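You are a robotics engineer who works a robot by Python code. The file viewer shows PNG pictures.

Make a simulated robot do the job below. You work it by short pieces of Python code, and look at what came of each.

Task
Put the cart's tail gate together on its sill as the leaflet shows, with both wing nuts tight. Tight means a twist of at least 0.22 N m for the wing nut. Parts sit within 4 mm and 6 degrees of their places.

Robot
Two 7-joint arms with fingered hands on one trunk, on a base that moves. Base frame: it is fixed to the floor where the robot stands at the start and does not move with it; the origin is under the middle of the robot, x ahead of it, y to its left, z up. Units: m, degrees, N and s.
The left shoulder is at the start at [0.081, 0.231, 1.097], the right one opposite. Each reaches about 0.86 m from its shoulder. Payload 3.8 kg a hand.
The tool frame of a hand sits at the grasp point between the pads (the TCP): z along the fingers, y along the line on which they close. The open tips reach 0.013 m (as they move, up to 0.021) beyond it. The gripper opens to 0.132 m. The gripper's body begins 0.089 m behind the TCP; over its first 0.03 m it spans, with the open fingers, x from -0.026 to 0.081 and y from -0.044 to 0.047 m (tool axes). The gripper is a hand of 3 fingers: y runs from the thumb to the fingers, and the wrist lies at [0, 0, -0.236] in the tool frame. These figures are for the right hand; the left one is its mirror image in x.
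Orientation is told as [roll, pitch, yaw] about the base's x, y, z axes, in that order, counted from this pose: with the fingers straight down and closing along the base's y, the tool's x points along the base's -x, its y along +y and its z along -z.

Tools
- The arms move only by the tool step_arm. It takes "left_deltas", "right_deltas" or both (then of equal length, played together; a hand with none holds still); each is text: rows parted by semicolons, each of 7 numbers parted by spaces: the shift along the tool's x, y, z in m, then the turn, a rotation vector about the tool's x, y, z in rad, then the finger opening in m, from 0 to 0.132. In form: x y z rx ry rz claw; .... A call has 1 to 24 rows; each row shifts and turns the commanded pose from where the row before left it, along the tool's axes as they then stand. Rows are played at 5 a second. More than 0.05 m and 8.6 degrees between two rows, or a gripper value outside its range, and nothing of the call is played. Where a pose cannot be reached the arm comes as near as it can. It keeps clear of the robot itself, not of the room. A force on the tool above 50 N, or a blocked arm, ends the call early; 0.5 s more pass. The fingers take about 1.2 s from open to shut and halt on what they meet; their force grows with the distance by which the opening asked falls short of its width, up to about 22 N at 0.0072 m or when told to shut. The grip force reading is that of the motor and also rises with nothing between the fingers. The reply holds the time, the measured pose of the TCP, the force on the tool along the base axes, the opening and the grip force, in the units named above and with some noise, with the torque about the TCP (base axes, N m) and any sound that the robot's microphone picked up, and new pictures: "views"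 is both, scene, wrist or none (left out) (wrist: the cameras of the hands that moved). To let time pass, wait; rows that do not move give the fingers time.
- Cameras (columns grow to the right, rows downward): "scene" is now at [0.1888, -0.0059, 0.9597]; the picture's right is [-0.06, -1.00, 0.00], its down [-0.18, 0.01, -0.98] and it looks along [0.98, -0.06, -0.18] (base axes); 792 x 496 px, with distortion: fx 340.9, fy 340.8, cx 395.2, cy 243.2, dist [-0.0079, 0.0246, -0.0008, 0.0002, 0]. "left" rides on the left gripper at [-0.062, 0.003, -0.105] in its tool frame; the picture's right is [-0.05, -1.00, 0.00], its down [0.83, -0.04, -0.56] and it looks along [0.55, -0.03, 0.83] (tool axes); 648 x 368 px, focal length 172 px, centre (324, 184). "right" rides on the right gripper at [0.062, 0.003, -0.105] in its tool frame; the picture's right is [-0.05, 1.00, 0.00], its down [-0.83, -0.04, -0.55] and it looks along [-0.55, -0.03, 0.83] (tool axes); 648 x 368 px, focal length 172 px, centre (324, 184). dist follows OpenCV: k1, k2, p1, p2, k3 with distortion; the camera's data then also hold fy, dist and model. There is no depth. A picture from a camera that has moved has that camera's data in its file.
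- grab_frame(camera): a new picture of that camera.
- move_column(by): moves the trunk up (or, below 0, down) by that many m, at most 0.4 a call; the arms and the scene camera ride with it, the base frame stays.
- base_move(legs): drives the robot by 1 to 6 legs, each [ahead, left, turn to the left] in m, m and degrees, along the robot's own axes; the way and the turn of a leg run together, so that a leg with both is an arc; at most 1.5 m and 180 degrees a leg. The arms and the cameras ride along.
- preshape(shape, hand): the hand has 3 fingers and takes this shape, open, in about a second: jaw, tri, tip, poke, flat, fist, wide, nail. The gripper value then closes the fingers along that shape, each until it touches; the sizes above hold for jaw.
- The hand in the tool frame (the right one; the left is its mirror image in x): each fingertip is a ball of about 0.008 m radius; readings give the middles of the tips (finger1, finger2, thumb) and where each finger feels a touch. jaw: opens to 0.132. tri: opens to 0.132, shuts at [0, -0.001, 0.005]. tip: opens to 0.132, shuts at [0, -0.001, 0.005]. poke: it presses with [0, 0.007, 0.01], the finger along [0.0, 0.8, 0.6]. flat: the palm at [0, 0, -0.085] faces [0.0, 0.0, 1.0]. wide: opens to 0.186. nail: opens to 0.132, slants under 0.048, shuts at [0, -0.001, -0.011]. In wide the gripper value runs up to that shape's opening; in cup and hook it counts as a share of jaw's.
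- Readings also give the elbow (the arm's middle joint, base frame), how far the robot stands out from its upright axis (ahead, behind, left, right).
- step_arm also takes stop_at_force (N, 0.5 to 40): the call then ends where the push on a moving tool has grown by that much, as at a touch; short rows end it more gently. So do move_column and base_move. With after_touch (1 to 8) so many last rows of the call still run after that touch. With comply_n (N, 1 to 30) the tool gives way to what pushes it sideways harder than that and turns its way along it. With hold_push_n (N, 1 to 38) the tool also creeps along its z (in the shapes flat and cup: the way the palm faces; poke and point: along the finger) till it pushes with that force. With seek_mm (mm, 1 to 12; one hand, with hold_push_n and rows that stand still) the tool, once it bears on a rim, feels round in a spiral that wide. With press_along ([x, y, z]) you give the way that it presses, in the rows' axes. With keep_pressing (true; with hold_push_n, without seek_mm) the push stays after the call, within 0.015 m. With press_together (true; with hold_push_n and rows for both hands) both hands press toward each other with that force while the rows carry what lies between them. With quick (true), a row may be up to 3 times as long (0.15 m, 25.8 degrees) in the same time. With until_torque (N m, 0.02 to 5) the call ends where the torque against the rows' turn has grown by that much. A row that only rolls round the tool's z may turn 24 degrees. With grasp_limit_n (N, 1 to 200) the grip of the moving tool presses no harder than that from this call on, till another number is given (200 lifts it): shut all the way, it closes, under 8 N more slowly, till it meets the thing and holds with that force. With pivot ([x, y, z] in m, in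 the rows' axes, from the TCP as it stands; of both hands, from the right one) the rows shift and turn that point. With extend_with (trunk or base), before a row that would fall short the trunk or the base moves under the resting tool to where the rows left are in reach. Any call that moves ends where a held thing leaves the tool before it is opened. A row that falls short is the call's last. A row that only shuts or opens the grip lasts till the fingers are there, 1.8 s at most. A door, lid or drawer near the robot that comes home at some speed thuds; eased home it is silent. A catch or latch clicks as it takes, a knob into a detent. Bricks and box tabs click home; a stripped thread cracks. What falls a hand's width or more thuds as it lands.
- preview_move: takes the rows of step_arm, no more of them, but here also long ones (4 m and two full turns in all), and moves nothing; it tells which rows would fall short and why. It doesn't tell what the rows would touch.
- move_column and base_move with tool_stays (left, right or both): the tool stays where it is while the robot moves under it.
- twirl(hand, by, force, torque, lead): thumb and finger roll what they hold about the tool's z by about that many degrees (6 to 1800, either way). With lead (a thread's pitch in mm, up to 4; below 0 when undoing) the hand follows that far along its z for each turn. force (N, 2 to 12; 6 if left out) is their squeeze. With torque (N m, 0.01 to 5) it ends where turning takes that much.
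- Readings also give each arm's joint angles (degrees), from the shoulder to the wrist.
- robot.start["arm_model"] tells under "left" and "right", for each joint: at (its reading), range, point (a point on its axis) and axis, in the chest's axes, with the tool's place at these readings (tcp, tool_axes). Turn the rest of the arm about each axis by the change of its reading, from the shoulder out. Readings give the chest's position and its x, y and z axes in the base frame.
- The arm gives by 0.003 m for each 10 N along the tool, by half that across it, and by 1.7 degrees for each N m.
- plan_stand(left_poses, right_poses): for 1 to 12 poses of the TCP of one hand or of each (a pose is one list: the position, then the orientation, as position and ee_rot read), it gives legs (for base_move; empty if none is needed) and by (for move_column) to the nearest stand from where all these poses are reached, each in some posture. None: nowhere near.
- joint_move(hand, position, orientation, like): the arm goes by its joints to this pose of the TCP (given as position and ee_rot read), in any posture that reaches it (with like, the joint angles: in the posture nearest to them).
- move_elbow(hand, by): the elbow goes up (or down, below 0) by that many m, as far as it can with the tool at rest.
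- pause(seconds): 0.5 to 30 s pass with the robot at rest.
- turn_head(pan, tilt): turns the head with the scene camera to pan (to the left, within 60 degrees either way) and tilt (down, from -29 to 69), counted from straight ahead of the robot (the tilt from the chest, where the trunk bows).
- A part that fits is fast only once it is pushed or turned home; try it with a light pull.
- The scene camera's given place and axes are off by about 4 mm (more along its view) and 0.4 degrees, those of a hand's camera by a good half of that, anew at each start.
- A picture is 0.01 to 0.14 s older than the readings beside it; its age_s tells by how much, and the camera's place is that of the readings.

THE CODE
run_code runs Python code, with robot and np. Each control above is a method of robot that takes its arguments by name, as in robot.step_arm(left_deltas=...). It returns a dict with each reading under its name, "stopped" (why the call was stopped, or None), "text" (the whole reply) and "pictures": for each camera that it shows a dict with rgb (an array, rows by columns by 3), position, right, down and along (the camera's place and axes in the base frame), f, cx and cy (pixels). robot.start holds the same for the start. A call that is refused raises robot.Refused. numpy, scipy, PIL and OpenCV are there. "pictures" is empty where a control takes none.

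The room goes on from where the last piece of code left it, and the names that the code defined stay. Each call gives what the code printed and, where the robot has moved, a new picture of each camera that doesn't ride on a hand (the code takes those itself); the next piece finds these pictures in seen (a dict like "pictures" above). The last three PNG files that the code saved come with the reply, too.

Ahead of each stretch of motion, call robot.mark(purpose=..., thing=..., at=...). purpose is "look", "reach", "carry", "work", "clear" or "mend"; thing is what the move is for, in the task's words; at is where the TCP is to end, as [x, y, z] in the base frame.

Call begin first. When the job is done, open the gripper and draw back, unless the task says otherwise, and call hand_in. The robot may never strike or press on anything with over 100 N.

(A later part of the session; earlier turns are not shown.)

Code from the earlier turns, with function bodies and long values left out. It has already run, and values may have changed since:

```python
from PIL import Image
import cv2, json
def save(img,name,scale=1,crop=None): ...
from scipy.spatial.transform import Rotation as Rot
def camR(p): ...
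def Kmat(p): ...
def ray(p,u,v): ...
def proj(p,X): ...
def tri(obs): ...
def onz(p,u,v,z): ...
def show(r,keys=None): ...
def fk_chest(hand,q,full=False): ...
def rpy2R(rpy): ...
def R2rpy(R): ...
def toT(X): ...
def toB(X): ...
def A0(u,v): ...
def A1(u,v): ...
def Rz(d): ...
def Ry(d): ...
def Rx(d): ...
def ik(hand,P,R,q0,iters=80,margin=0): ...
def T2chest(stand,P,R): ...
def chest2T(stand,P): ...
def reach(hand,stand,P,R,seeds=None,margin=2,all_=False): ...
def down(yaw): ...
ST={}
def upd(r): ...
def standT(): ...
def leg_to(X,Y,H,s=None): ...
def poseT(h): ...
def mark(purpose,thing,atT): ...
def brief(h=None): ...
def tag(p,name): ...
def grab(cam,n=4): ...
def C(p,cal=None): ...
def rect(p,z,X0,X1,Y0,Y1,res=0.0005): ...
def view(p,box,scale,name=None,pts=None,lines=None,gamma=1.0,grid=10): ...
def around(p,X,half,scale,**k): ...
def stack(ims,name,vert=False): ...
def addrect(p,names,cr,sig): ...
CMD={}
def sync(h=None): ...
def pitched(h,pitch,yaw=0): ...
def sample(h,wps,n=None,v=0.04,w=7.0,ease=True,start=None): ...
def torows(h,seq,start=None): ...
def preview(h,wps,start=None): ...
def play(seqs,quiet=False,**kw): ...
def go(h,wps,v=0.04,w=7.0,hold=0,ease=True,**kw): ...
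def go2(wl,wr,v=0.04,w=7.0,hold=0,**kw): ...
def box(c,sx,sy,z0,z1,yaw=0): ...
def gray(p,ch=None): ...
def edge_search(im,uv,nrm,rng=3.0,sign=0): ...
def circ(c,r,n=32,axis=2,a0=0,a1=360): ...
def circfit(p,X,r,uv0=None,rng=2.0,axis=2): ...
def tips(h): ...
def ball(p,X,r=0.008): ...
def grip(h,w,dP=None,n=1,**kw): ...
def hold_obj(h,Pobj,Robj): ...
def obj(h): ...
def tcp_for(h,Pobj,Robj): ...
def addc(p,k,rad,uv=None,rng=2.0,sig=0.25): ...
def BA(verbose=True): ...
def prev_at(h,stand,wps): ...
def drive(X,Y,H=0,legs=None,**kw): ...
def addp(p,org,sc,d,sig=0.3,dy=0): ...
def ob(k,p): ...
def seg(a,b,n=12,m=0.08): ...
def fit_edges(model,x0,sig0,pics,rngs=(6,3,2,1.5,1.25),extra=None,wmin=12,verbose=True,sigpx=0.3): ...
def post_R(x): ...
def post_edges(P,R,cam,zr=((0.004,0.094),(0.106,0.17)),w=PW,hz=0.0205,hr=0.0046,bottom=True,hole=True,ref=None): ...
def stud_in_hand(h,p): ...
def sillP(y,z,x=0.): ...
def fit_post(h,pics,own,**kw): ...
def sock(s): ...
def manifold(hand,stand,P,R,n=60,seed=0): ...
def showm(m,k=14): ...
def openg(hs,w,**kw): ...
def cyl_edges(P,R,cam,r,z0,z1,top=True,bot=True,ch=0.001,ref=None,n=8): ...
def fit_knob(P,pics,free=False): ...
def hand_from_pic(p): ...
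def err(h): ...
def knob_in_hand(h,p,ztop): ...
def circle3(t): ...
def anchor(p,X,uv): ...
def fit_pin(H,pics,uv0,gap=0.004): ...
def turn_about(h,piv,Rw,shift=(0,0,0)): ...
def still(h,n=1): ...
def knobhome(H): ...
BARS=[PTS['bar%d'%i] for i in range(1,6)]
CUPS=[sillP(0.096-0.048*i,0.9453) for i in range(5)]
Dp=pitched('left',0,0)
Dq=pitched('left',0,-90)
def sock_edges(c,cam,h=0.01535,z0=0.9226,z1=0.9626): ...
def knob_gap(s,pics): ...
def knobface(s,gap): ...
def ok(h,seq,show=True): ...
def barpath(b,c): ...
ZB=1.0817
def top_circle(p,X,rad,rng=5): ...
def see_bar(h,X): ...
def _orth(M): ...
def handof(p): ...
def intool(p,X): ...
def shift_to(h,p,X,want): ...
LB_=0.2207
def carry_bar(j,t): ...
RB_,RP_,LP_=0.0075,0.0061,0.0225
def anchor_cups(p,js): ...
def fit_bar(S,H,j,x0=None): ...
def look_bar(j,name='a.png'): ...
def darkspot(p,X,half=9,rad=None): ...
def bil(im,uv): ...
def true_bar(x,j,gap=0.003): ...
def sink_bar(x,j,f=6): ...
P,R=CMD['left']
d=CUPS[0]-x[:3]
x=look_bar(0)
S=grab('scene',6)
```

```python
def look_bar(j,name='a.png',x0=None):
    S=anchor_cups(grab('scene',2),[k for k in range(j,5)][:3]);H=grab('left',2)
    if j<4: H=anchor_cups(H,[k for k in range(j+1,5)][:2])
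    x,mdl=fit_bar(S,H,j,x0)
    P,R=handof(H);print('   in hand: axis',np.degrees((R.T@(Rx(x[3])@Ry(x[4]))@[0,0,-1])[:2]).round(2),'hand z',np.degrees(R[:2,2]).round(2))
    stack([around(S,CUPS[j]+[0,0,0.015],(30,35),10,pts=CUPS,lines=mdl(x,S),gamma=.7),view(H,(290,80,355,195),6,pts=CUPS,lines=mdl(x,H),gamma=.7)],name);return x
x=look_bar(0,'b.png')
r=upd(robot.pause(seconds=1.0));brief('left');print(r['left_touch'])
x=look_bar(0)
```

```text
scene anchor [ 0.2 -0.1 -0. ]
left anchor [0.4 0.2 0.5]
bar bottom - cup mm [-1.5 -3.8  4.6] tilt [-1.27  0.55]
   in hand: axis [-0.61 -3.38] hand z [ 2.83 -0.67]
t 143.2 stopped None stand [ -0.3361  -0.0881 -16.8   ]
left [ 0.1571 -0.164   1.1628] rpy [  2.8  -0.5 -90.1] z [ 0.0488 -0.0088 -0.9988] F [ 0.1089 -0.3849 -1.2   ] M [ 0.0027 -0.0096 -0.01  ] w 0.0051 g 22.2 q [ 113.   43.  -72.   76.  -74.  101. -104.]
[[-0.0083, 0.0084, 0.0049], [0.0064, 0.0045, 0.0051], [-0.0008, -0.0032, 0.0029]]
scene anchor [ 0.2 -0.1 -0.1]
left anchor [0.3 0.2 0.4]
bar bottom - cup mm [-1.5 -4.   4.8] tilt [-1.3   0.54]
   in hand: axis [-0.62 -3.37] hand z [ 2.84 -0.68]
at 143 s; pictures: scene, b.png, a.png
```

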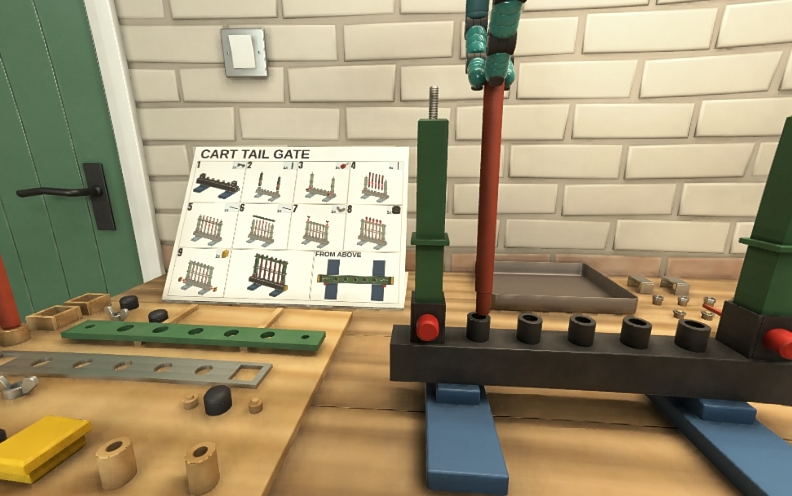

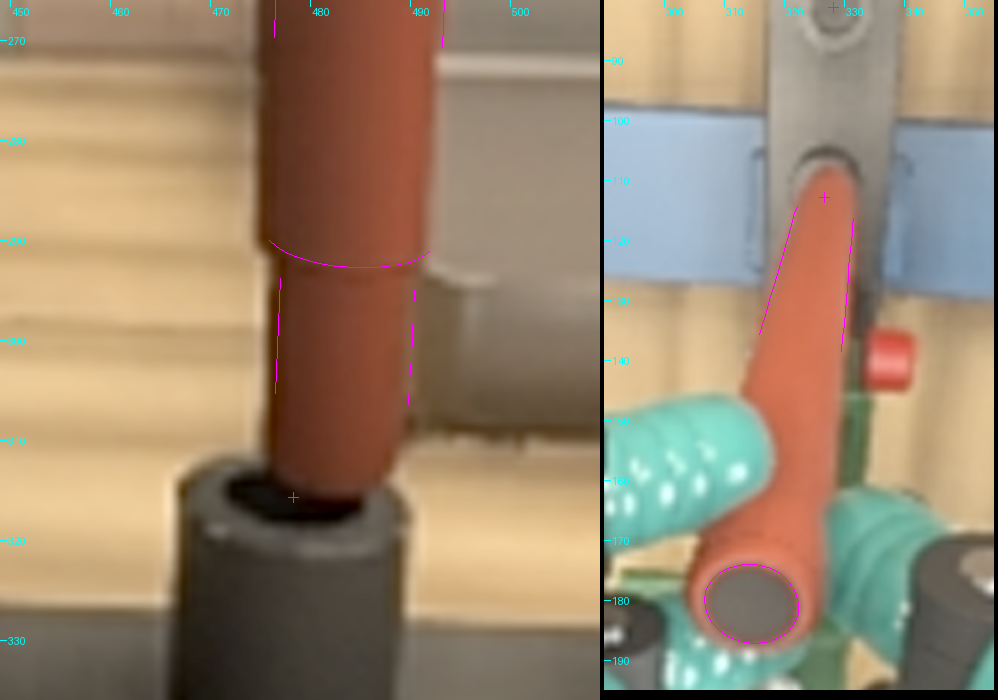

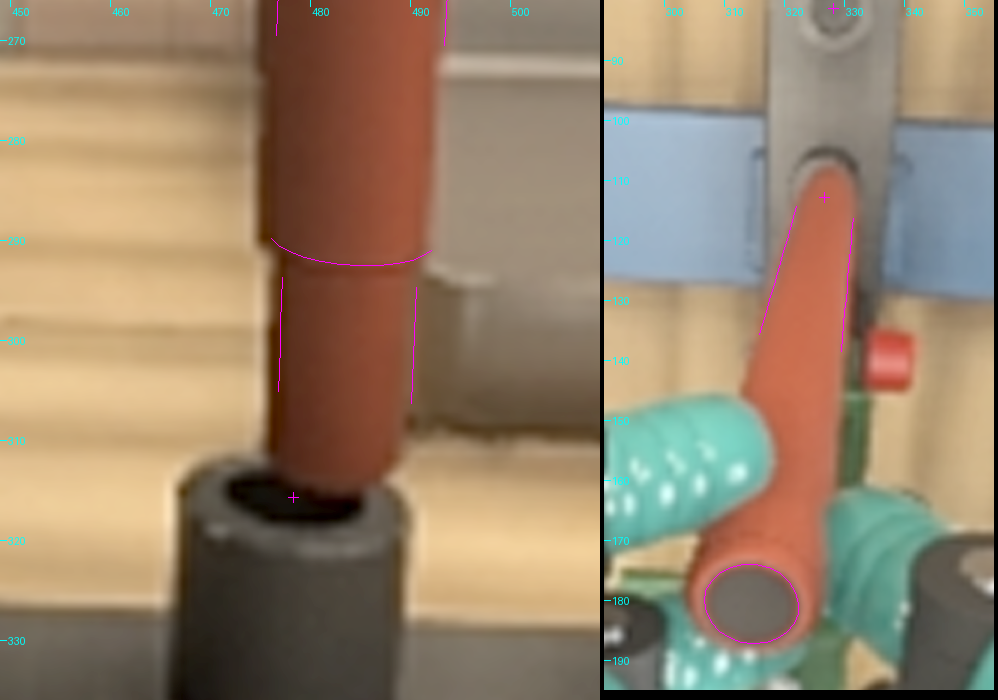

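```python
def fit_bar(S,H,j,x0=None):
    P,R=handof(H)
    T0=P+R@[0,0.003,-0.0075];T,_=top_circle(H,darkspot(H,T0,12),0.0053,2)
    if x0 is None:
        B=T-[0,0,LB_];obs=[]
        for p in(S,H):
            im=p['rgb'].astype(float);red=(im[...,0]-im[...,1]>25)&(im[...,0]>1.45*im[...,1])
            u,v=proj(C(p),B+[0,0,0.04])[0];u,v=int(round(u)),int(round(v));hw=26 if p is S else 12
            lab,n=cv2.connectedComponents(red[v:v+1,u-hw:u+hw+1].astype(np.uint8))[::-1];lab=lab[0]
            k=max(range(1,n),key=lambda k:(lab==k).sum()-0.2*abs(np.nonzero(lab==k)[0].mean()-hw));obs.append((C(p),u-hw+np.nonzero(lab==k)[0].mean(),v))
        A=[];b=[]
        for c,u,v in obs:
            o,d=ray(c,u,v);n=np.cross(d,T-o);n/=np.linalg.norm(n);A.append(n[:2]);b.append(n@o-n[2]*B[2])
        B[:2]=np.linalg.solve(A,b);dv=(T-B)/LB_;x0=np.r_[B,-np.degrees(dv[1]),np.degrees(dv[0])]
    pose=lambda x:(x[:3],Rx(x[3])@Ry(x[4]));ref=pose(x0)
    def mdl(x,p):
        P,R=pose(x);cam=C(p)['position']
        if p['name']=='scene':
            return cyl_edges(P,R,cam,RB_,LP_+0.002,0.10,False,False,ref=ref,n=24)+cyl_edges(P,R,cam,RB_,0.10,0.19,False,False,ref=ref,n=8)+cyl_edges(P,R,cam,RP_,0.005,LP_-0.002,False,False,ref=ref,n=10)+cyl_edges(P,R,cam,RB_,LP_,0.19,False,True,ch=0.0001,ref=ref)[2:]
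        return cyl_edges(P,R,cam,RB_,LP_,0.12,False,False,ref=ref,n=14)+[circ([0,0,LB_],0.0053,8)@R.T+P]
    x,sd=fit_edges(mdl,x0,[.005,.005,.002,2,2],[S,H],rngs=(6,5,4,3,2,1.5),verbose=False)
    print('bar bottom - cup mm',((x[:3]-CUPS[j])*1000).round(1),'tilt',x[3:].round(2));return x,mdl
x=look_bar(0,'b.png')
P,R=CMD['left'];d=CUPS[0]-x[:3]
Q=P+[d[0]-0.003,d[1],0]
r=play({'left':[(Q,R,0.),(Q+[0,0,-0.001],R,0.),(Q+[0,0,-0.002],R,0.),(Q+[0,0,-0.002],R,0.)]})
x=look_bar(0)
```

```text
scene anchor [ 0.2 -0.1 -0. ]
left anchor [0.4 0.2 0.4]
bar bottom - cup mm [-1.6 -3.7  4.8] tilt [-1.2   0.56]
   in hand: axis [-0.53 -3.4 ] hand z [ 2.84 -0.68]
left_touch: [[-0.0082, 0.0073, 0.0047], [0.0058, 0.0037, 0.0043], [-0.0013, -0.0038, 0.0031]] | left joints allow a turn about the tool's z of: [70.0, -300.0]
t 144.1 stopped None stand [ -0.3361  -0.0881 -16.8   ]
left [ 0.1557 -0.1606  1.1603] rpy [  2.8  -0.6 -90.1] z [ 0.0488 -0.0105 -0.9988] F [ 0.659  -0.1253 -1.    ] M [-0.0151  0.0165  0.04  ] w 0.0051 g 22.2 q [ 112.   44.  -72.   77.  -74.  101. -103.]
   err mm [-0.7024 -0.1306  0.6   ] deg [ 0.001   0.6    -0.0063]
scene anchor [ 0.3 -0.  -0.1]
left anchor [0.5 1.6 0. ]
bar bottom - cup mm [-3.9  1.   2.7] tilt [-0.99  0.68]
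   in hand: axis [-0.32 -3.49] hand z [ 2.82 -0.68]
at 144 s; pictures: scene, b.png, a.png
```

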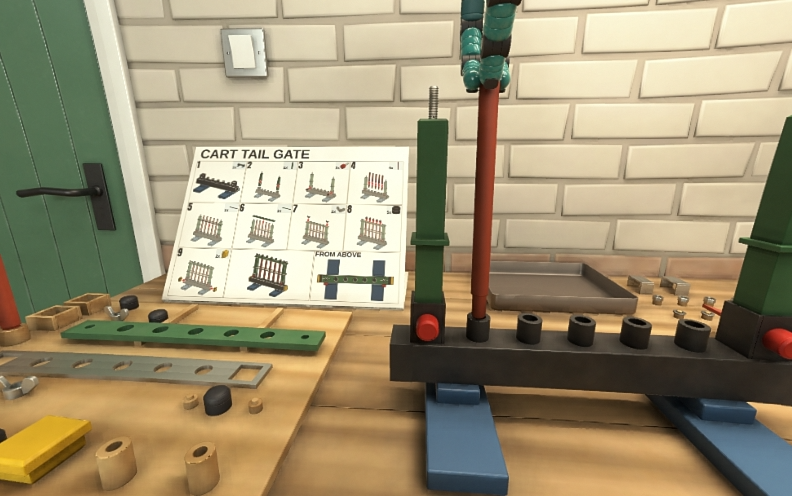

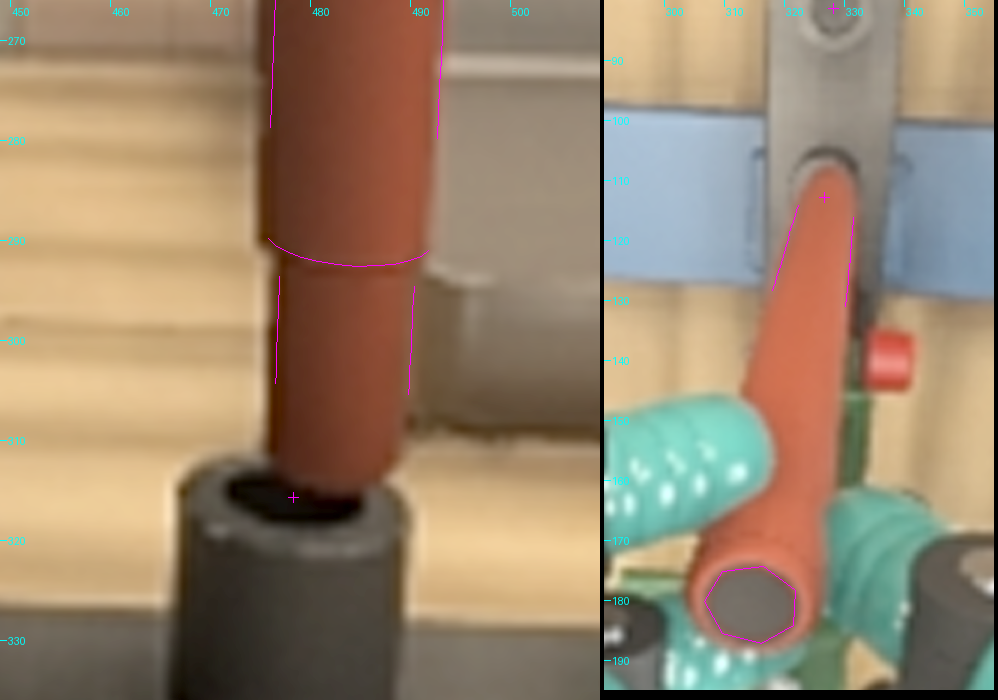

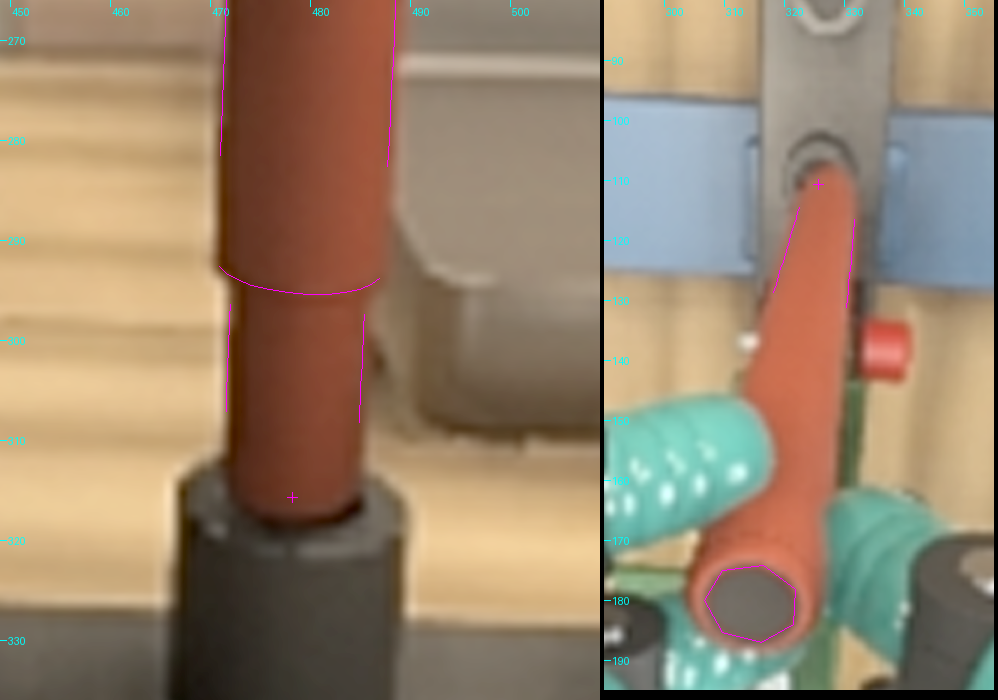

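```python
P,R=CMD['left'];d=CUPS[0]-x[:3]
Q=P+[d[0]*0.7,d[1]*0.7,0]
r=play({'left':[(Q,R,0.)]*2})
x=look_bar(0)
print(ST['left_joint angles'])
```

```text
left_touch: [[-0.008, 0.0081, 0.0052], [0.006, 0.0046, 0.0054], [-0.0008, -0.0038, 0.003]] | left joints allow a turn about the tool's z of: [70.0, -300.0]
t 144.6 stopped None stand [ -0.3361  -0.0881 -16.8   ]
left [ 0.1579 -0.1606  1.162 ] rpy [  2.8  -0.6 -89.9] z [ 0.0489 -0.0104 -0.9988] F [ 0.5065 -0.6881 -0.7   ] M [0.0481 0.0136 0.01  ] w 0.0051 g 21.4 q [ 112.   43.  -72.   76.  -74.  101. -104.]
   err mm [-1.2209  0.5906  2.3   ] deg [-0.      0.6     0.1937]
scene anchor [ 0.3 -0.2 -0.1]
left anchor [1.3 2.5 0.3]
bar bottom - cup mm [-1.7  0.2  3.1] tilt [-1.08  0.66]
   in hand: axis [-0.51 -3.46] hand z [ 2.8  -0.57]
[112.4, 43.4, -72.1, 76.3, -74.1, 101.3, -103.7]
at 145 s; pictures: scene, a.png
```

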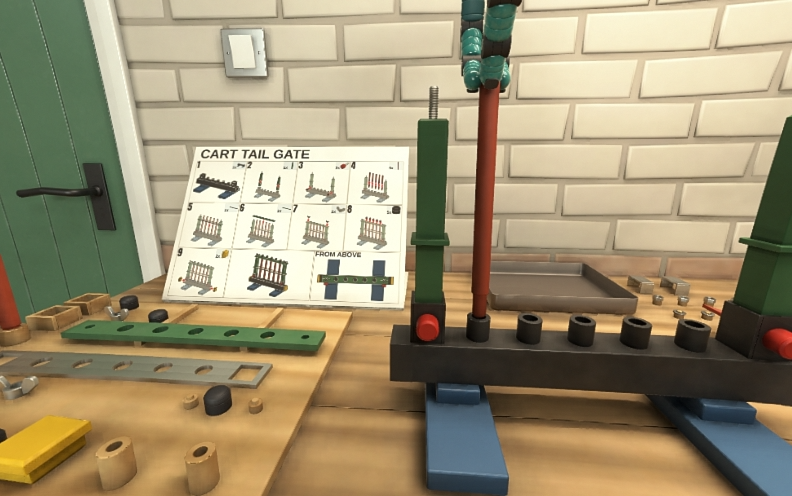

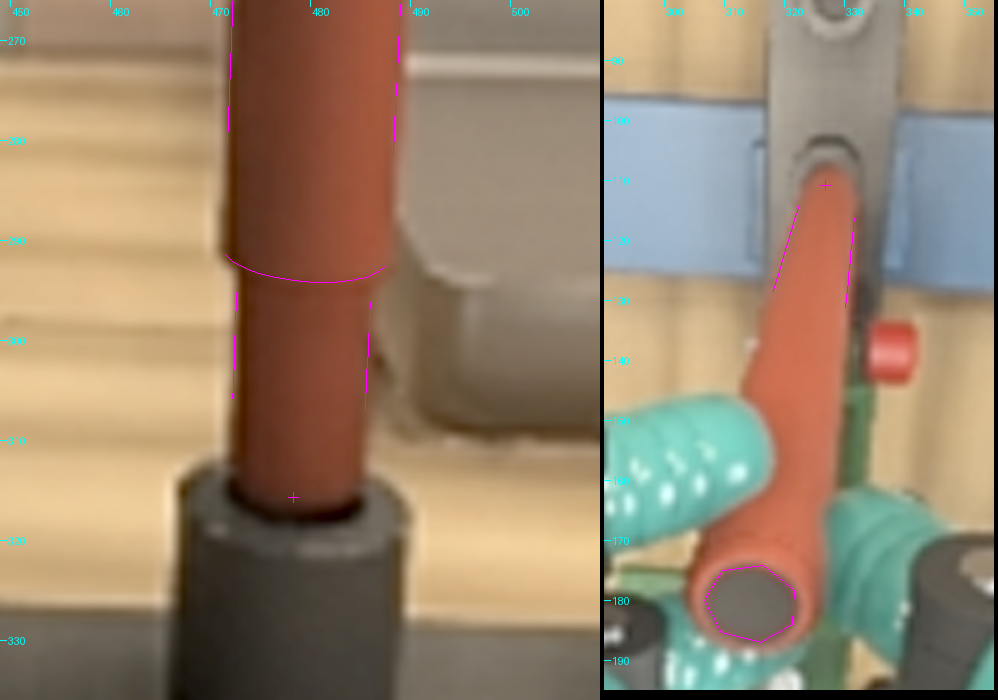

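```python
P,R=CMD['left'];Q=P+[0.0014,-0.0001,0]
r=play({'left':[(Q,R,0.)]*2},quiet=True)
x=look_bar(0,'b.png')
z0=poseT('left')[0][2]
mark('work','bar',Q+[0,0,-0.025])
DOWN=lambda h:[float(v) for v in CMD[h][1].T@[0,0,-1]]
if np.linalg.norm((x[:3]-CUPS[0])[:2])<0.001:
    r=play(still('left',3),hold_push_n=6,seek_mm=3,press_along=DOWN('left'))
    print('sank',z0-poseT('left')[0][2])
    S=grab('scene',1);around(S,CUPS[0]+[0,0,0.005],(40,40),7,name='a.png',gamma=.7)
```

```text
left_touch: [[-0.0078, 0.0088, 0.0047], [0.0063, 0.004, 0.0048], [-0.0009, -0.0042, 0.0032]] | left joints allow a turn about the tool's z of: [70.0, -300.0]
scene anchor [ 0.3 -0.2 -0.1]
left anchor [0.9 0.5 0.7]
bar bottom - cup mm [0.3 0.3 2.9] tilt [-0.92  0.79]
   in hand: axis [-0.29 -3.54] hand z [ 2.75 -0.63]
left_mean force: [-0.01, 0.09, 1.64] | left_touch: [[-0.0081, 0.0076, 0.0051], [0.0055, 0.0044, 0.0055], [-0.0009, -0.0044, 0.0024]] | right_mean force: [-0.07, -0.04, -0.07] | left joints allow a turn about the tool's z of: [70.0, -300.0] | the left tool went since the first touch: [-0.0004, 0.0019, -0.0217] | stopped in row 3 (left hand): it sank and bears again, or is held from two sides; the commanded pose is now the measured one
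t 152.9 stopped stopped in row 3 (left hand): it sank and bears again, or is held from two sides; the commanded pose is now the measured one stand [ -0.3361  -0.0881 -16.8   ]
left [ 0.1603 -0.1595  1.1363] rpy [  3.5  -0.8 -90.1] z [ 0.061 -0.014 -0.998] F [0.7698 0.2178 1.6   ] M [ 0.0261  0.0178 -0.04  ] w 0.0053 g 21.9 q [ 110.   44.  -72.   80.  -76.   99. -102.]
   err mm [0. 0. 0.] deg [0. 0. 0.]
sank 0.02410000000000001
at 153 s; pictures: scene, b.png, a.png
```

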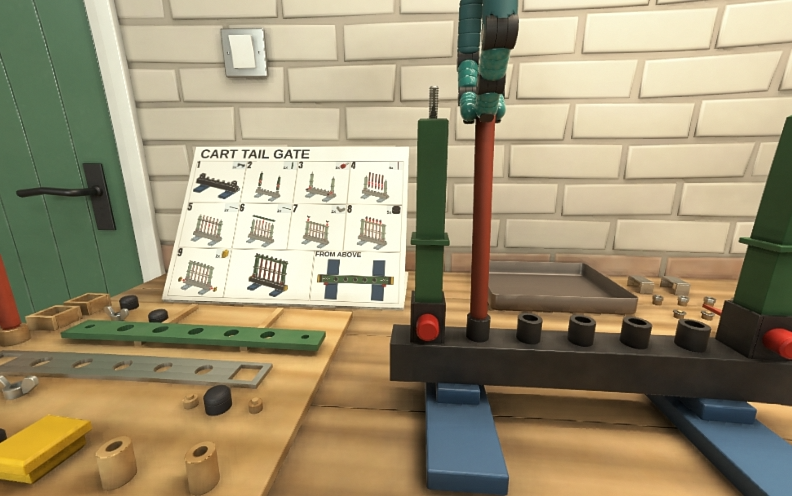

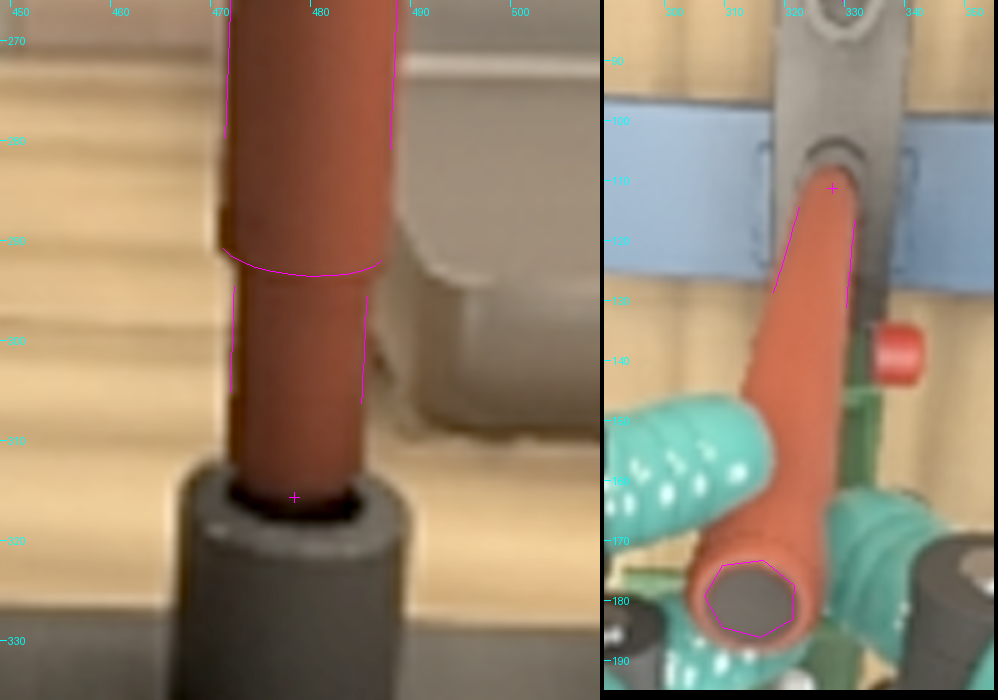

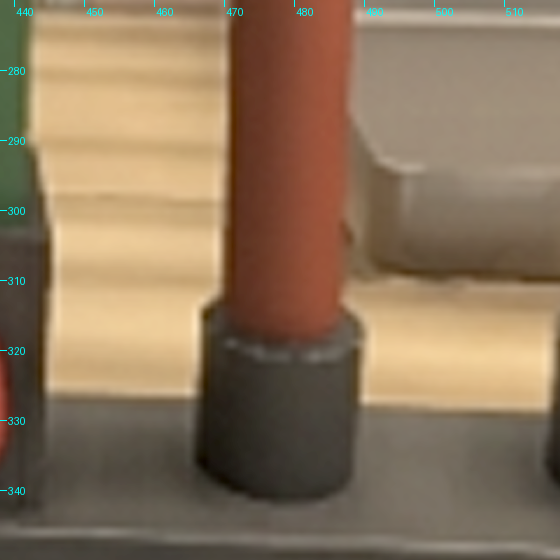

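```python
def bar_top_now():
    H=grab('left',2);P,R=handof(H);T0=P+R@[0,0.003,-0.0075];T,_=top_circle(H,darkspot(H,T0,12),0.0053,2);return T
T=bar_top_now();print(T,CUPS[0]);d=CUPS[0]-T;d[2]=0
P,R=CMD['left'];z0=poseT('left')[0][2]
r=play({'left':[(P+d*0.5,R,0.)]+[(P+d,R,0.)]*6},hold_push_n=14,press_along=DOWN('left'))
print('sank',z0-poseT('left')[0][2],bar_top_now())
S=grab('scene',1);around(S,CUPS[0]+[0,0,0.005],(40,40),7,name='a.png',gamma=.7)
```

```text
[ 0.1622 -0.1585  1.1435] [ 0.1607 -0.1661  0.9453]
left_mean force: [-0.02, 0.86, 12.7] | left_touch: [[-0.0078, 0.0088, 0.0038], [0.0068, 0.0039, 0.0053], [-0.0017, -0.0039, 0.0027]] | right_mean force: [0.05, -0.09, 0.24] | left joints allow a turn about the tool's z of: [70.0, -280.0]
t 154.4 stopped None stand [ -0.3361  -0.0881 -16.8   ]
left [ 0.1563 -0.1665  1.1353] rpy [  3.8  -0.8 -90.1] z [ 0.0662 -0.014  -0.9977] F [ 0.138   0.2469 12.9   ] M [ 0.0247 -0.0138 -0.02  ] w 0.0057 g 21.9 q [ 110.   43.  -72.   79.  -76.   98. -102.]
   err mm [0. 0. 0.] deg [0. 0. 0.]
sank 0.001000000000000112 [ 0.1623 -0.1654  1.1434]
at 154 s; pictures: scene, a.png
```

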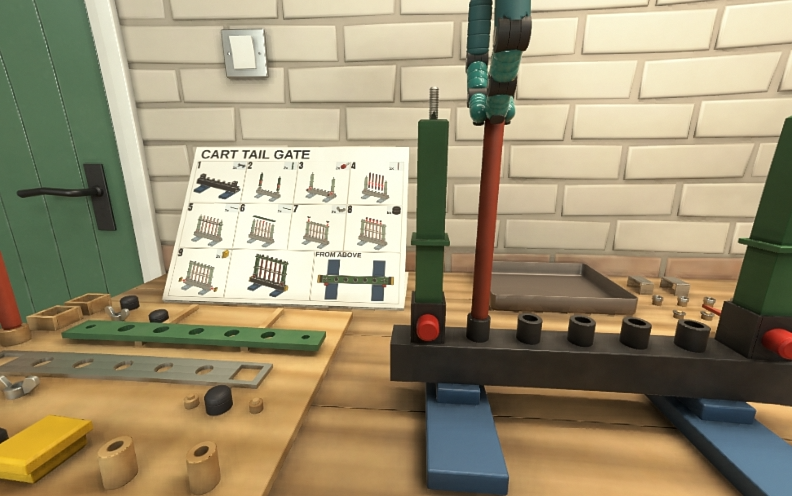

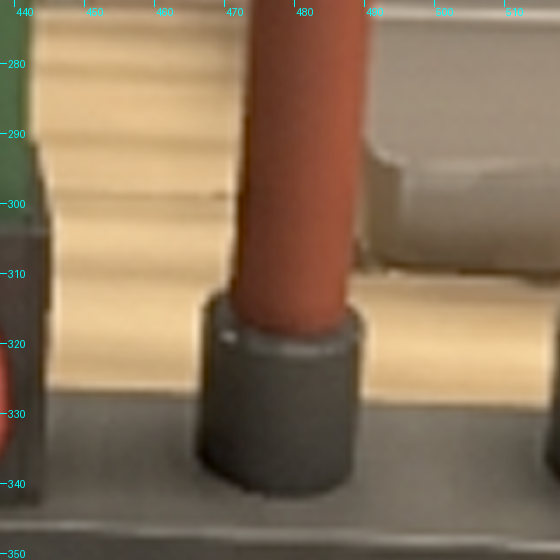

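```python
def release_bar(pressed=0.0):
    P,R=CMD['left'];mark('clear','bar',P+[0,0,0.04])
    r=play({'left':[(P+[0,0,pressed],R,0.034)]*2},quiet=True)
def fetch_bar(i):
    P,R=CMD['left'];b=np.r_[BARS[i][:2]+[-0.001,-0.0015],ZB]
    mark('reach','bar',b+[0,-0.002,-0.007])
    wps=[(P+[0,0,0.035],R,0.036),((P[0]-0.02,P[1]+0.08,1.19),pitched('left',0,-75),0.036),((b[0]*0.7+0.04,0.30,1.15),pitched('left',0,-15),0.036),(b+[0,-0.008,0.042],Dp,0.036),(b+[0,-0.002,0.022],Dp,0.036)]
    seq=sample('left',wps,v=0.038)
    if not ok('left',seq): return None
    r=play({'left':seq+seq[-1:]})
    if r['stopped']: return None
    Y,rr,p=see_bar('left',b);print('top',Y,round(rr,4),intool(p,Y))
    im0=view(p,(270,120,380,220),5,lines=[circ(Y,rr)])
    if np.linalg.norm(Y-b)>0.007 or abs(rr-0.0053)>0.0005: Image.fromarray(im0).save('a.png');return None
    d=shift_to('left',p,Y,(0.0015,0.002,-0.007));P=CMD['left'][0];R=CMD['left'][1]
    r=go('left',[(P+[d[0],d[1],-0.008],R,0.035),(P+d,R,0.034)],v=0.012,hold=1,quiet=True)
    Y,rr,p=see_bar('left',Y);print('top',Y,round(rr,4),intool(p,Y))
    d=shift_to('left',p,Y,(0.0015,0.002,-0.007));d[2]=0
    if np.linalg.norm(d)>0.004: return None
    r=grip('left',0.0,dP=d if np.linalg.norm(d)>0.0012 else None,n=2);print(circle3(r['left_touch']))
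    stack([im0,view(grab('left',1),(270,120,380,220),5)],'a.png');return r
release_bar(0.004)
r=fetch_bar(1)
```

```text
left joints allow a turn about the tool's z of: [70.0, -280.0]
every row is in reach
left joints allow a turn about the tool's z of: [90.0, -250.0]
t 159.6 stopped None stand [ -0.3362  -0.0882 -16.8   ]
left [0.0796 0.404  1.098 ] rpy [-0.2  0.3  0. ] z [-0.0052 -0.0035 -1.    ] F [-0.207  -0.3703  0.    ] M [-0.0205  0.0358 -0.02  ] w 0.0364 g 0.1 q [ 94. 125. -84.  99. -72.  96. -78.]
   err mm [ 0.7513 -1.8215 -5.7   ] deg [-0.2     0.3     0.0005]
top [0.076  0.4092 1.0817] 0.0054 [0.0028 0.005  0.015 ]
left joints allow a turn about the tool's z of: [90.0, -250.0]
top [0.0769 0.4087 1.0817] 0.0054 [ 0.0005  0.0017 -0.0074]
left_mean force: [-0.06, 0.06, 0.02] | left_touch: [[-0.0059, 0.005, 0.004], [0.0073, 0.0083, 0.0046], [0.0002, -0.0051, 0.0027]] | right_mean force: [-0.1, 0.04, 0.1] | left joints allow a turn about the tool's z of: [90.0, -250.0]
t 162.7 stopped None stand [ -0.3361  -0.0881 -16.8   ]
left [0.0779 0.407  1.075 ] rpy [-0.1  0.3  0. ] z [-0.0052 -0.0017 -1.    ] F [ 0.5229  0.3558 -0.2   ] M [-0.0111 -0.0343 -0.02  ] w 0.0067 g 15.2 q [ 96. 126. -90. 101. -73.  92. -78.]
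   err mm [ 0.5261 -1.8402 -6.6606] deg [-0.1     0.3     0.0003]
   tips [[-0.0122, 0.0057, 0.0044], [0.0124, 0.0113, 0.0053], [-0.0003, -0.0114, 0.0038]] {'left_touch': [[-0.0059, 0.005, 0.004], [0.0073, 0.0083, 0.0046], [0.0002, -0.0051, 0.0027]]}
(array([0.0017, 0.0027]), np.float64(0.007932825834815574))
at 163 s; pictures: scene, a.png
```

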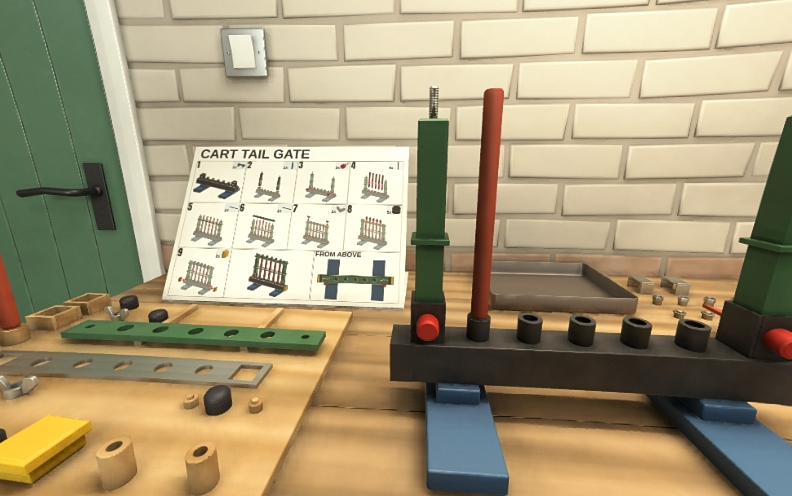

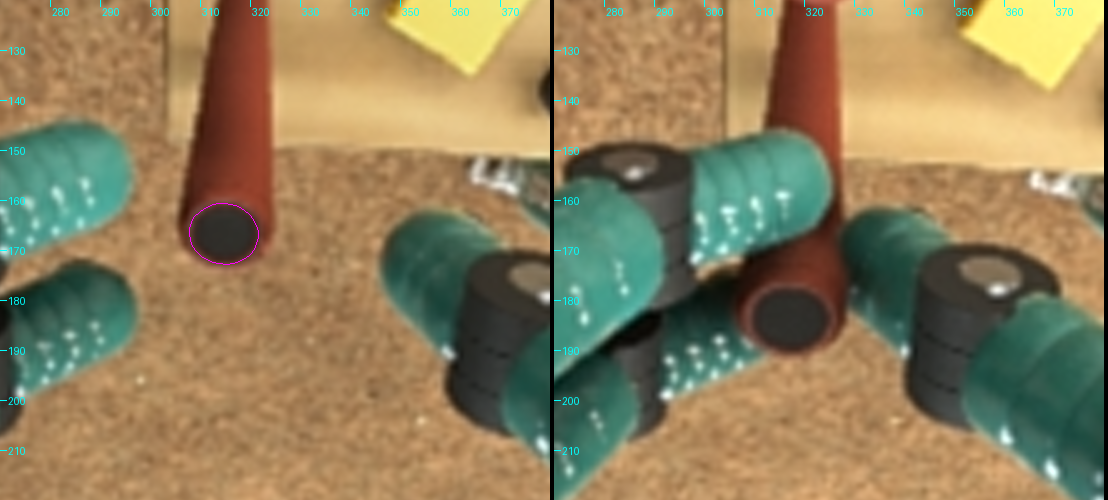

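```python
def carry_bar(j,t,tilt=(0,-2.0)):
    sync('left')
    cxy,_=circle3(t); P=CMD['left'][0]; top=np.array([cxy[0],cxy[1]+0.001,-0.0075])
    a=np.array([np.radians(tilt[0]),np.radians(tilt[1]),1.]);a/=np.linalg.norm(a)
    v=np.cross(Dq@a,[0,0,-1]);Re=Rot.from_rotvec(v).as_matrix()@Dq
    end=CUPS[j]+[0,0,0.007+LB_]-Re@top
    mark('carry','bar',end)
    r=go('left',[(P+[0,0,0.032],)],v=0.012,quiet=True)
    if r['stopped']: return None
    wps=[((P[0]*0.6+0.04,0.31,1.15),pitched('left',0,-15)),((0.095,-0.03,1.184),pitched('left',0,-60)),((0.105,end[1]+0.02,1.182),Re),(end+[-0.012,0,0.012],Re),(end,Re)]
    seq=sample('left',wps,v=0.036)
    if not ok('left',seq): return None
    return play({'left':seq+seq[-1:]*2})
r=carry_bar(1,r['left_touch'])
x=look_bar(1)
```

```text
left_touch: [[-0.0062, 0.0048, 0.0043], [0.0069, 0.0083, 0.0037], [0.0008, -0.0047, 0.0035]] | left joints allow a turn about the tool's z of: [90.0, -250.0]
every row is in reach
left_mean force: [-0.13, -0.08, -1.41] | left_touch: [[-0.0075, 0.0029, 0.004], [0.0077, 0.0079, 0.0046], [0.001, -0.0044, 0.0035]] | right_mean force: [-0.36, 0.18, 0.19] | left joints allow a turn about the tool's z of: [60.0, -300.0]
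t 168.2 stopped None stand [ -0.3362  -0.0882 -16.8   ]
left [ 0.1582 -0.2146  1.1688] rpy [  2.   -0.2 -90. ] z [ 0.0349 -0.0035 -0.9994] F [-0.728   0.0018 -0.8   ] M [ 0.0178 -0.0261  0.    ] w 0.0057 g 22.2 q [ 116.   33.  -73.   62.  -74.  103. -106.]
   err mm [0.5058 1.1621 3.4242] deg [-0.2    -0.0012  0.    ]
scene anchor [ 0.1 -0.3  0.1]
left anchor [0.7 1.1 0.3]
bar bottom - cup mm [-1.1 -3.3  7.6] tilt [-1.24  0.75]
   in hand: axis [-1.03 -2.61] hand z [ 1.85 -0.2 ]
at 168 s; pictures: scene, a.png
```

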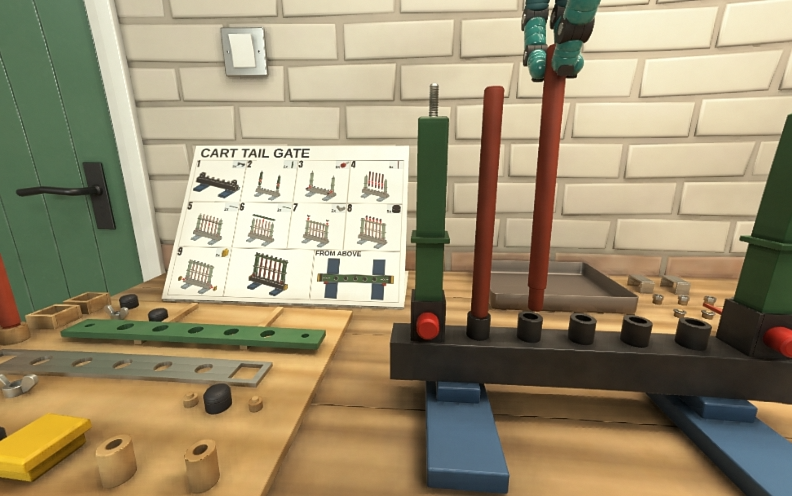

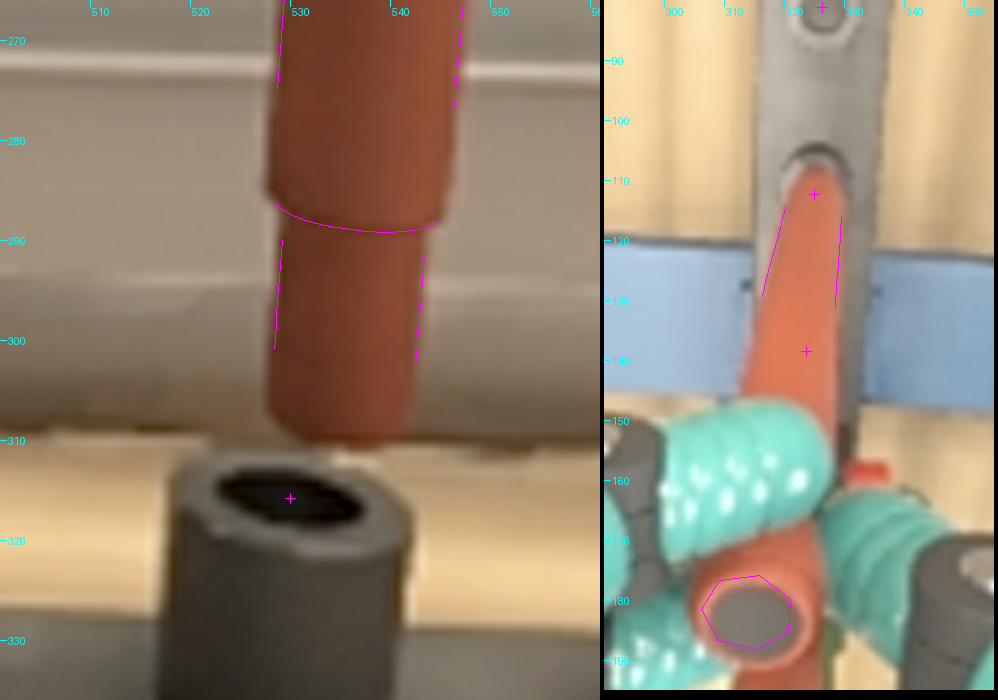

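```python
S=anchor_cups(grab('scene',4),[2,3,4])
def mdl(x,p):
    P,R=x[:3],Rx(x[3])@Ry(x[4]);cam=C(p)['position']
    return cyl_edges(P,R,cam,x[5],LP_+0.002,0.19,False,False,n=30)+cyl_edges(P,R,cam,x[6],0.005,LP_-0.002,False,False,n=10)+cyl_edges(P,R,cam,x[5],LP_,0.19,False,True,ch=0.0001)[2:]
xx,sd=fit_edges(mdl,np.r_[x,RB_,RP_],[1e-5,.005,.002,2,1e-3,.001,.001],[S],rngs=(3,2,1.5,1.5));print((xx[:3]-CUPS[1])*1000,xx[3:])
around(S,CUPS[1]+[0,0,0.015],(30,35),10,name='b.png',pts=CUPS,lines=mdl(xx,S),gamma=.7)
```

```text
scene anchor [ 0.1 -0.2  0.1]
   scene 90 of 92 med 0.11
[-1.1235 -3.0291  8.1694] [-1.0088  0.7541  0.0079  0.0064]
at 168 s; pictures: b.png
```

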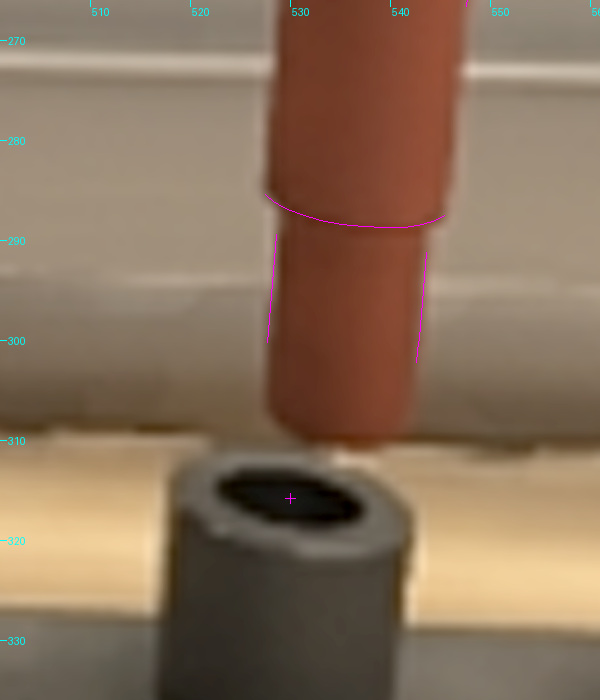

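```python
RB_,RP_=0.0079,0.0064
def seat_bar(j):
    x=look_bar(j,'b.png')
    r=go('left',[true_bar(x,j,0.0035)],v=0.003,w=1.0,hold=2,quiet=True)
    x=look_bar(j,'b.png');d=CUPS[j]-x[:3]
    if np.linalg.norm(d[:2])>0.0008:
        P,R=CMD['left'];r=play({'left':[(P+[d[0],d[1],0],R,0.)]*2},quiet=True)
        x=look_bar(j,'b.png');d=CUPS[j]-x[:3]
    if np.linalg.norm(d[:2])>0.0016: return None
    z0=poseT('left')[0][2];mark('work','bar',CMD['left'][0]+[0,0,-0.025])
    r=play(still('left',3),hold_push_n=6,seek_mm=3,press_along=DOWN('left'))
    print('sank',z0-poseT('left')[0][2],'top-cup',bar_top_now()-CUPS[j])
    S=grab('scene',1);around(S,CUPS[j]+[0,0,0.005],(40,40),7,name='a.png',gamma=.7);return r
r=seat_bar(1)
```

```text
scene anchor [ 0.2 -0.3  0.1]
left anchor [0.7 1.2 0.3]
bar bottom - cup mm [-0.9 -3.1  8.3] tilt [-1.05  0.67]
   in hand: axis [-0.84 -2.53] hand z [ 1.85 -0.2 ]
left_mean force: [0.0, -0.21, -1.42] | left_touch: [[-0.0071, 0.0028, 0.0042], [0.0076, 0.0086, 0.0041], [0.0016, -0.0038, 0.003]] | right_mean force: [-0.13, 0.04, -0.19] | left joints allow a turn about the tool's z of: [60.0, -300.0]
scene anchor [ 0.1 -0.1  0. ]
left anchor [0.4 1.2 0.5]
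bar bottom - cup mm [-1.2  1.1  2.5] tilt [ 0.15 -0.  ]
   in hand: axis [-0.97 -2.61] hand z [2.61 1.12]
left_touch: [[-0.0073, 0.003, 0.0045], [0.0077, 0.0074, 0.0042], [0.0009, -0.0037, 0.0032]] | left joints allow a turn about the tool's z of: [60.0, -300.0]
scene anchor [ 0.3 -0.1 -0.1]
left anchor [0.5 1.7 0.5]
bar bottom - cup mm [ 1.1 -0.7  1.8] tilt [ 0.04 -0.14]
   in hand: axis [-1.14 -2.41] hand z [2.55 1.19]
left_mean force: [-0.14, -0.08, 1.76] | left_touch: [[-0.0066, 0.0029, 0.0038], [0.0077, 0.0082, 0.0039], [0.0009, -0.0036, 0.0037]] | right_mean force: [0.01, -0.03, -0.01] | left joints allow a turn about the tool's z of: [60.0, -300.0] | the left tool went since the first touch: [-0.0006, 0.0001, 0.0001]
t 188.6 stopped None stand [ -0.3361  -0.0881 -16.8   ]
left [ 0.1576 -0.2156  1.1377] rpy [  2.6   0.9 -89.9] z [ 0.0453  0.0158 -0.9988] F [-0.0508  1.6485  5.4   ] M [-0.0151  0.0165  0.01  ] w 0.005 g 22.7 q [ 113.   33.  -74.   66.  -76.  101. -104.]
   err mm [0. 0. 0.] deg [0. 0. 0.]
sank 0.023900000000000032 top-cup [-0.0006  0.0004  0.2006]
at 189 s; pictures: scene, b.png, a.png
```

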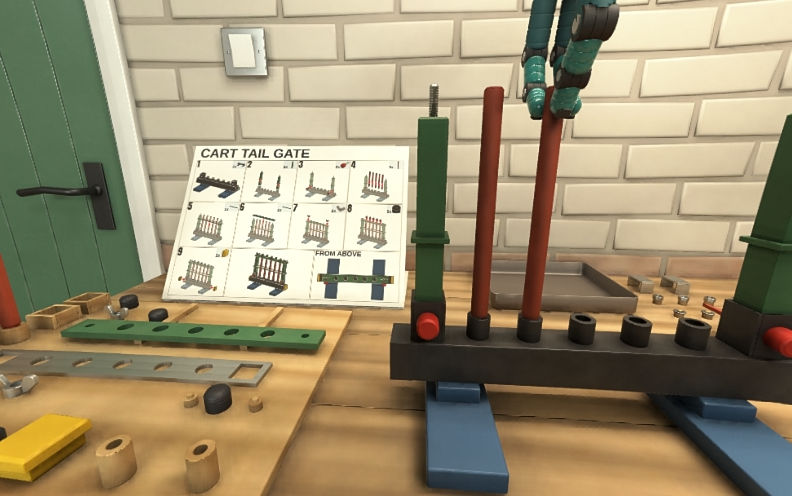

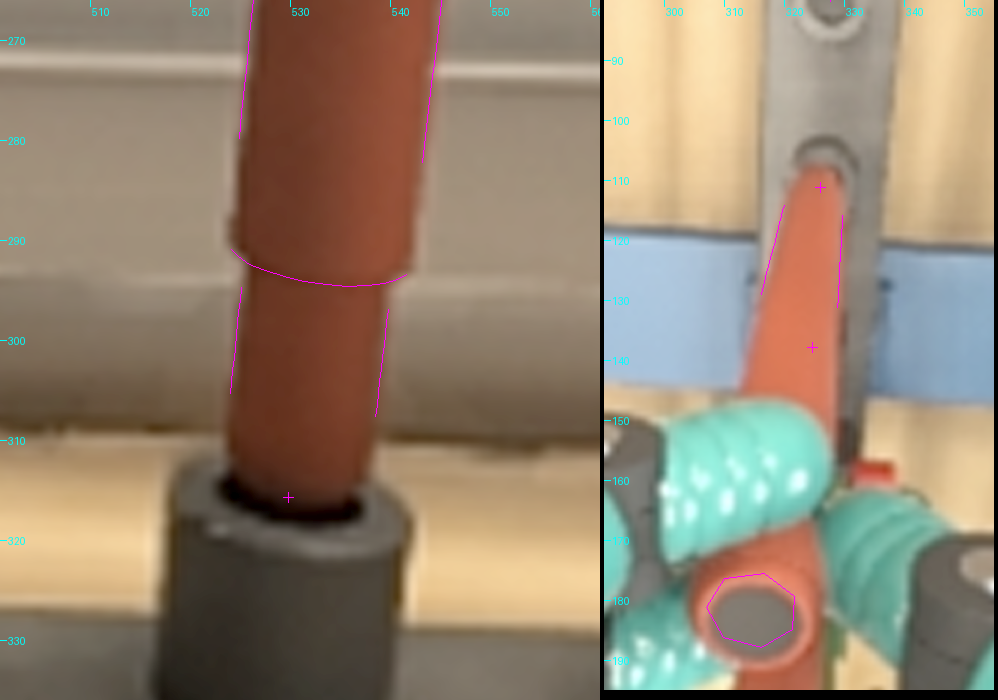

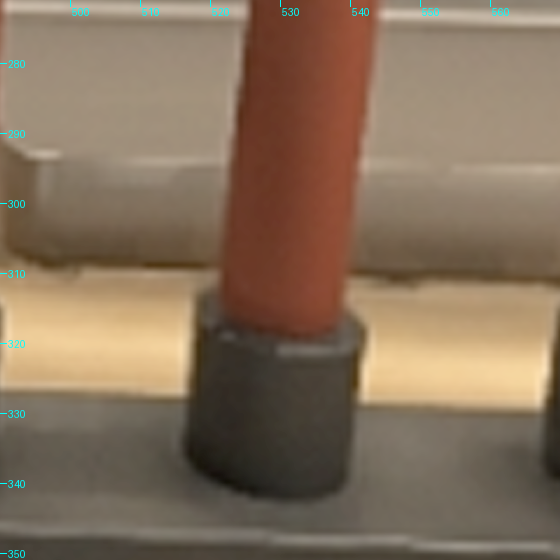

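```python
def seat_bar(j):
    x=look_bar(j,'b.png')
    r=go('left',[true_bar(x,j,0.004)],v=0.003,w=1.0,hold=2,quiet=True)
    x=look_bar(j,'b.png');d=CUPS[j]-x[:3]
    if np.linalg.norm(d[:2])>0.003: return None
    P,R=CMD['left'];P=P+[0.7*d[0],0.7*d[1],0];z0=poseT('left')[0][2];mark('work','bar',P+[0,0,d[2]-0.0215])
    r=play({'left':[(P,R,0.)]+[(P+[0,0,-s],R,0.) for s in np.arange(0.002,-d[2]+0.0215+0.0061,0.003)]},stop_at_force=5,quiet=True)
    dep=z0-poseT('left')[0][2]+d[2];print('depth',dep)
    if dep<0.01:
        r=play(still('left',3),hold_push_n=6,seek_mm=3,press_along=DOWN('left'))
        dep=z0-poseT('left')[0][2]+d[2];print('depth',dep)
    brief('left');print('top-cup',bar_top_now()-CUPS[j])
    S=grab('scene',1);around(S,CUPS[j]+[0,0,0.005],(40,40),7,name='a.png',gamma=.7);return dep
release_bar(0.002)
r=fetch_bar(2)
if r: 
    r=carry_bar(2,r['left_touch'],(-0.5,-2.7))
    if r: x=look_bar(2,'b.png')
```

```text
left joints allow a turn about the tool's z of: [60.0, -300.0]
every row is in reach
left joints allow a turn about the tool's z of: [90.0, -250.0]
t 193.8 stopped None stand [ -0.3361  -0.0881 -16.8   ]
left [0.1236 0.4041 1.1032] rpy [0.2 0.1 0.1] z [-0.0018  0.0035 -1.    ] F [-0.5501 -0.2596  0.    ] M [-0.0247  0.0138  0.02  ] w 0.037 g 0.0 q [ 92. 117. -81.  90. -72.  96. -80.]
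   err mm [-0.9915 -1.1247 -0.5   ] deg [0.1999 0.1002 0.0998]
top [0.1223 0.4084 1.0817] 0.0057 [0.0014 0.0032 0.0209]
left joints allow a turn about the tool's z of: [90.0, -250.0]
top [0.1239 0.4079 1.0817] 0.0053 [ 0.0015  0.0022 -0.0094]
left_mean force: [0.1, -0.03, -0.01] | left_touch: [[-0.0071, 0.0083, 0.0054], [0.0066, 0.0068, 0.0055], [0.0006, -0.0042, 0.0033]] | right_mean force: [0.16, -0.1, -0.07] | left joints allow a turn about the tool's z of: [90.0, -250.0]
t 196.7 stopped None stand [ -0.3361  -0.0881 -16.8   ]
left [0.1249 0.4062 1.0722] rpy [0.3 0.1 0.1] z [-0.0018  0.0052 -1.    ] F [-0.0272  0.0962  0.8   ] M [-0.0027  0.0096  0.    ] w 0.0052 g 22.3 q [ 95. 118. -89.  92. -73.  91. -80.]
   err mm [ 0.2678 -0.3984 -3.6439] deg [0.2999 0.1003 0.0997]
   tips [[-0.0119, 0.0109, 0.0057], [0.0124, 0.0099, 0.0045], [-0.0001, -0.01, 0.0047]] {'left_touch': [[-0.0071, 0.0083, 0.0054], [0.0066, 0.0068, 0.0055], [0.0006, -0.0042, 0.0033]]}
(array([-0.0007,  0.0036]), np.float64(0.007937560902021428))
left_touch: [[-0.007, 0.0087, 0.0049], [0.0066, 0.0059, 0.0048], [0.0004, -0.0039, 0.004]] | left joints allow a turn about the tool's z of: [90.0, -250.0]
every row is in reach
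left_mean force: [-0.19, -0.04, -1.2] | left_touch: [[-0.0091, 0.0086, 0.0043], [0.0076, 0.0071, 0.0059], [-0.0009, -0.0034, 0.0039]] | right_mean force: [0.21, 0.13, -0.35] | left joints allow a turn about the tool's z of: [60.0, -290.0]
t 202.5 stopped None stand [ -0.3362  -0.0882 -16.8   ]
left [ 0.1556 -0.2613  1.1663] rpy [  2.9   0.3 -89.9] z [ 0.0506  0.0053 -0.9987] F [-0.728   0.0018 -0.9   ] M [ 0.0192  0.0054 -0.02  ] w 0.0052 g 22.2 q [ 119.   23.  -75.   50.  -75.  103. -110.]
   err mm [-1.6977  0.0565  1.0035] deg [-0.199  -0.2032  0.0868]
scene anchor [ 0.1 -0.3 -0. ]
left anchor [2.9 0.5 0.6]
bar bottom - cup mm [-0.8  2.7 10.3] tilt [ 0.45 -0.5 ]
   in hand: axis [ 0.04 -2.43] hand z [2.93 0.4 ]
at 203 s; pictures: scene, a.png, b.png
```

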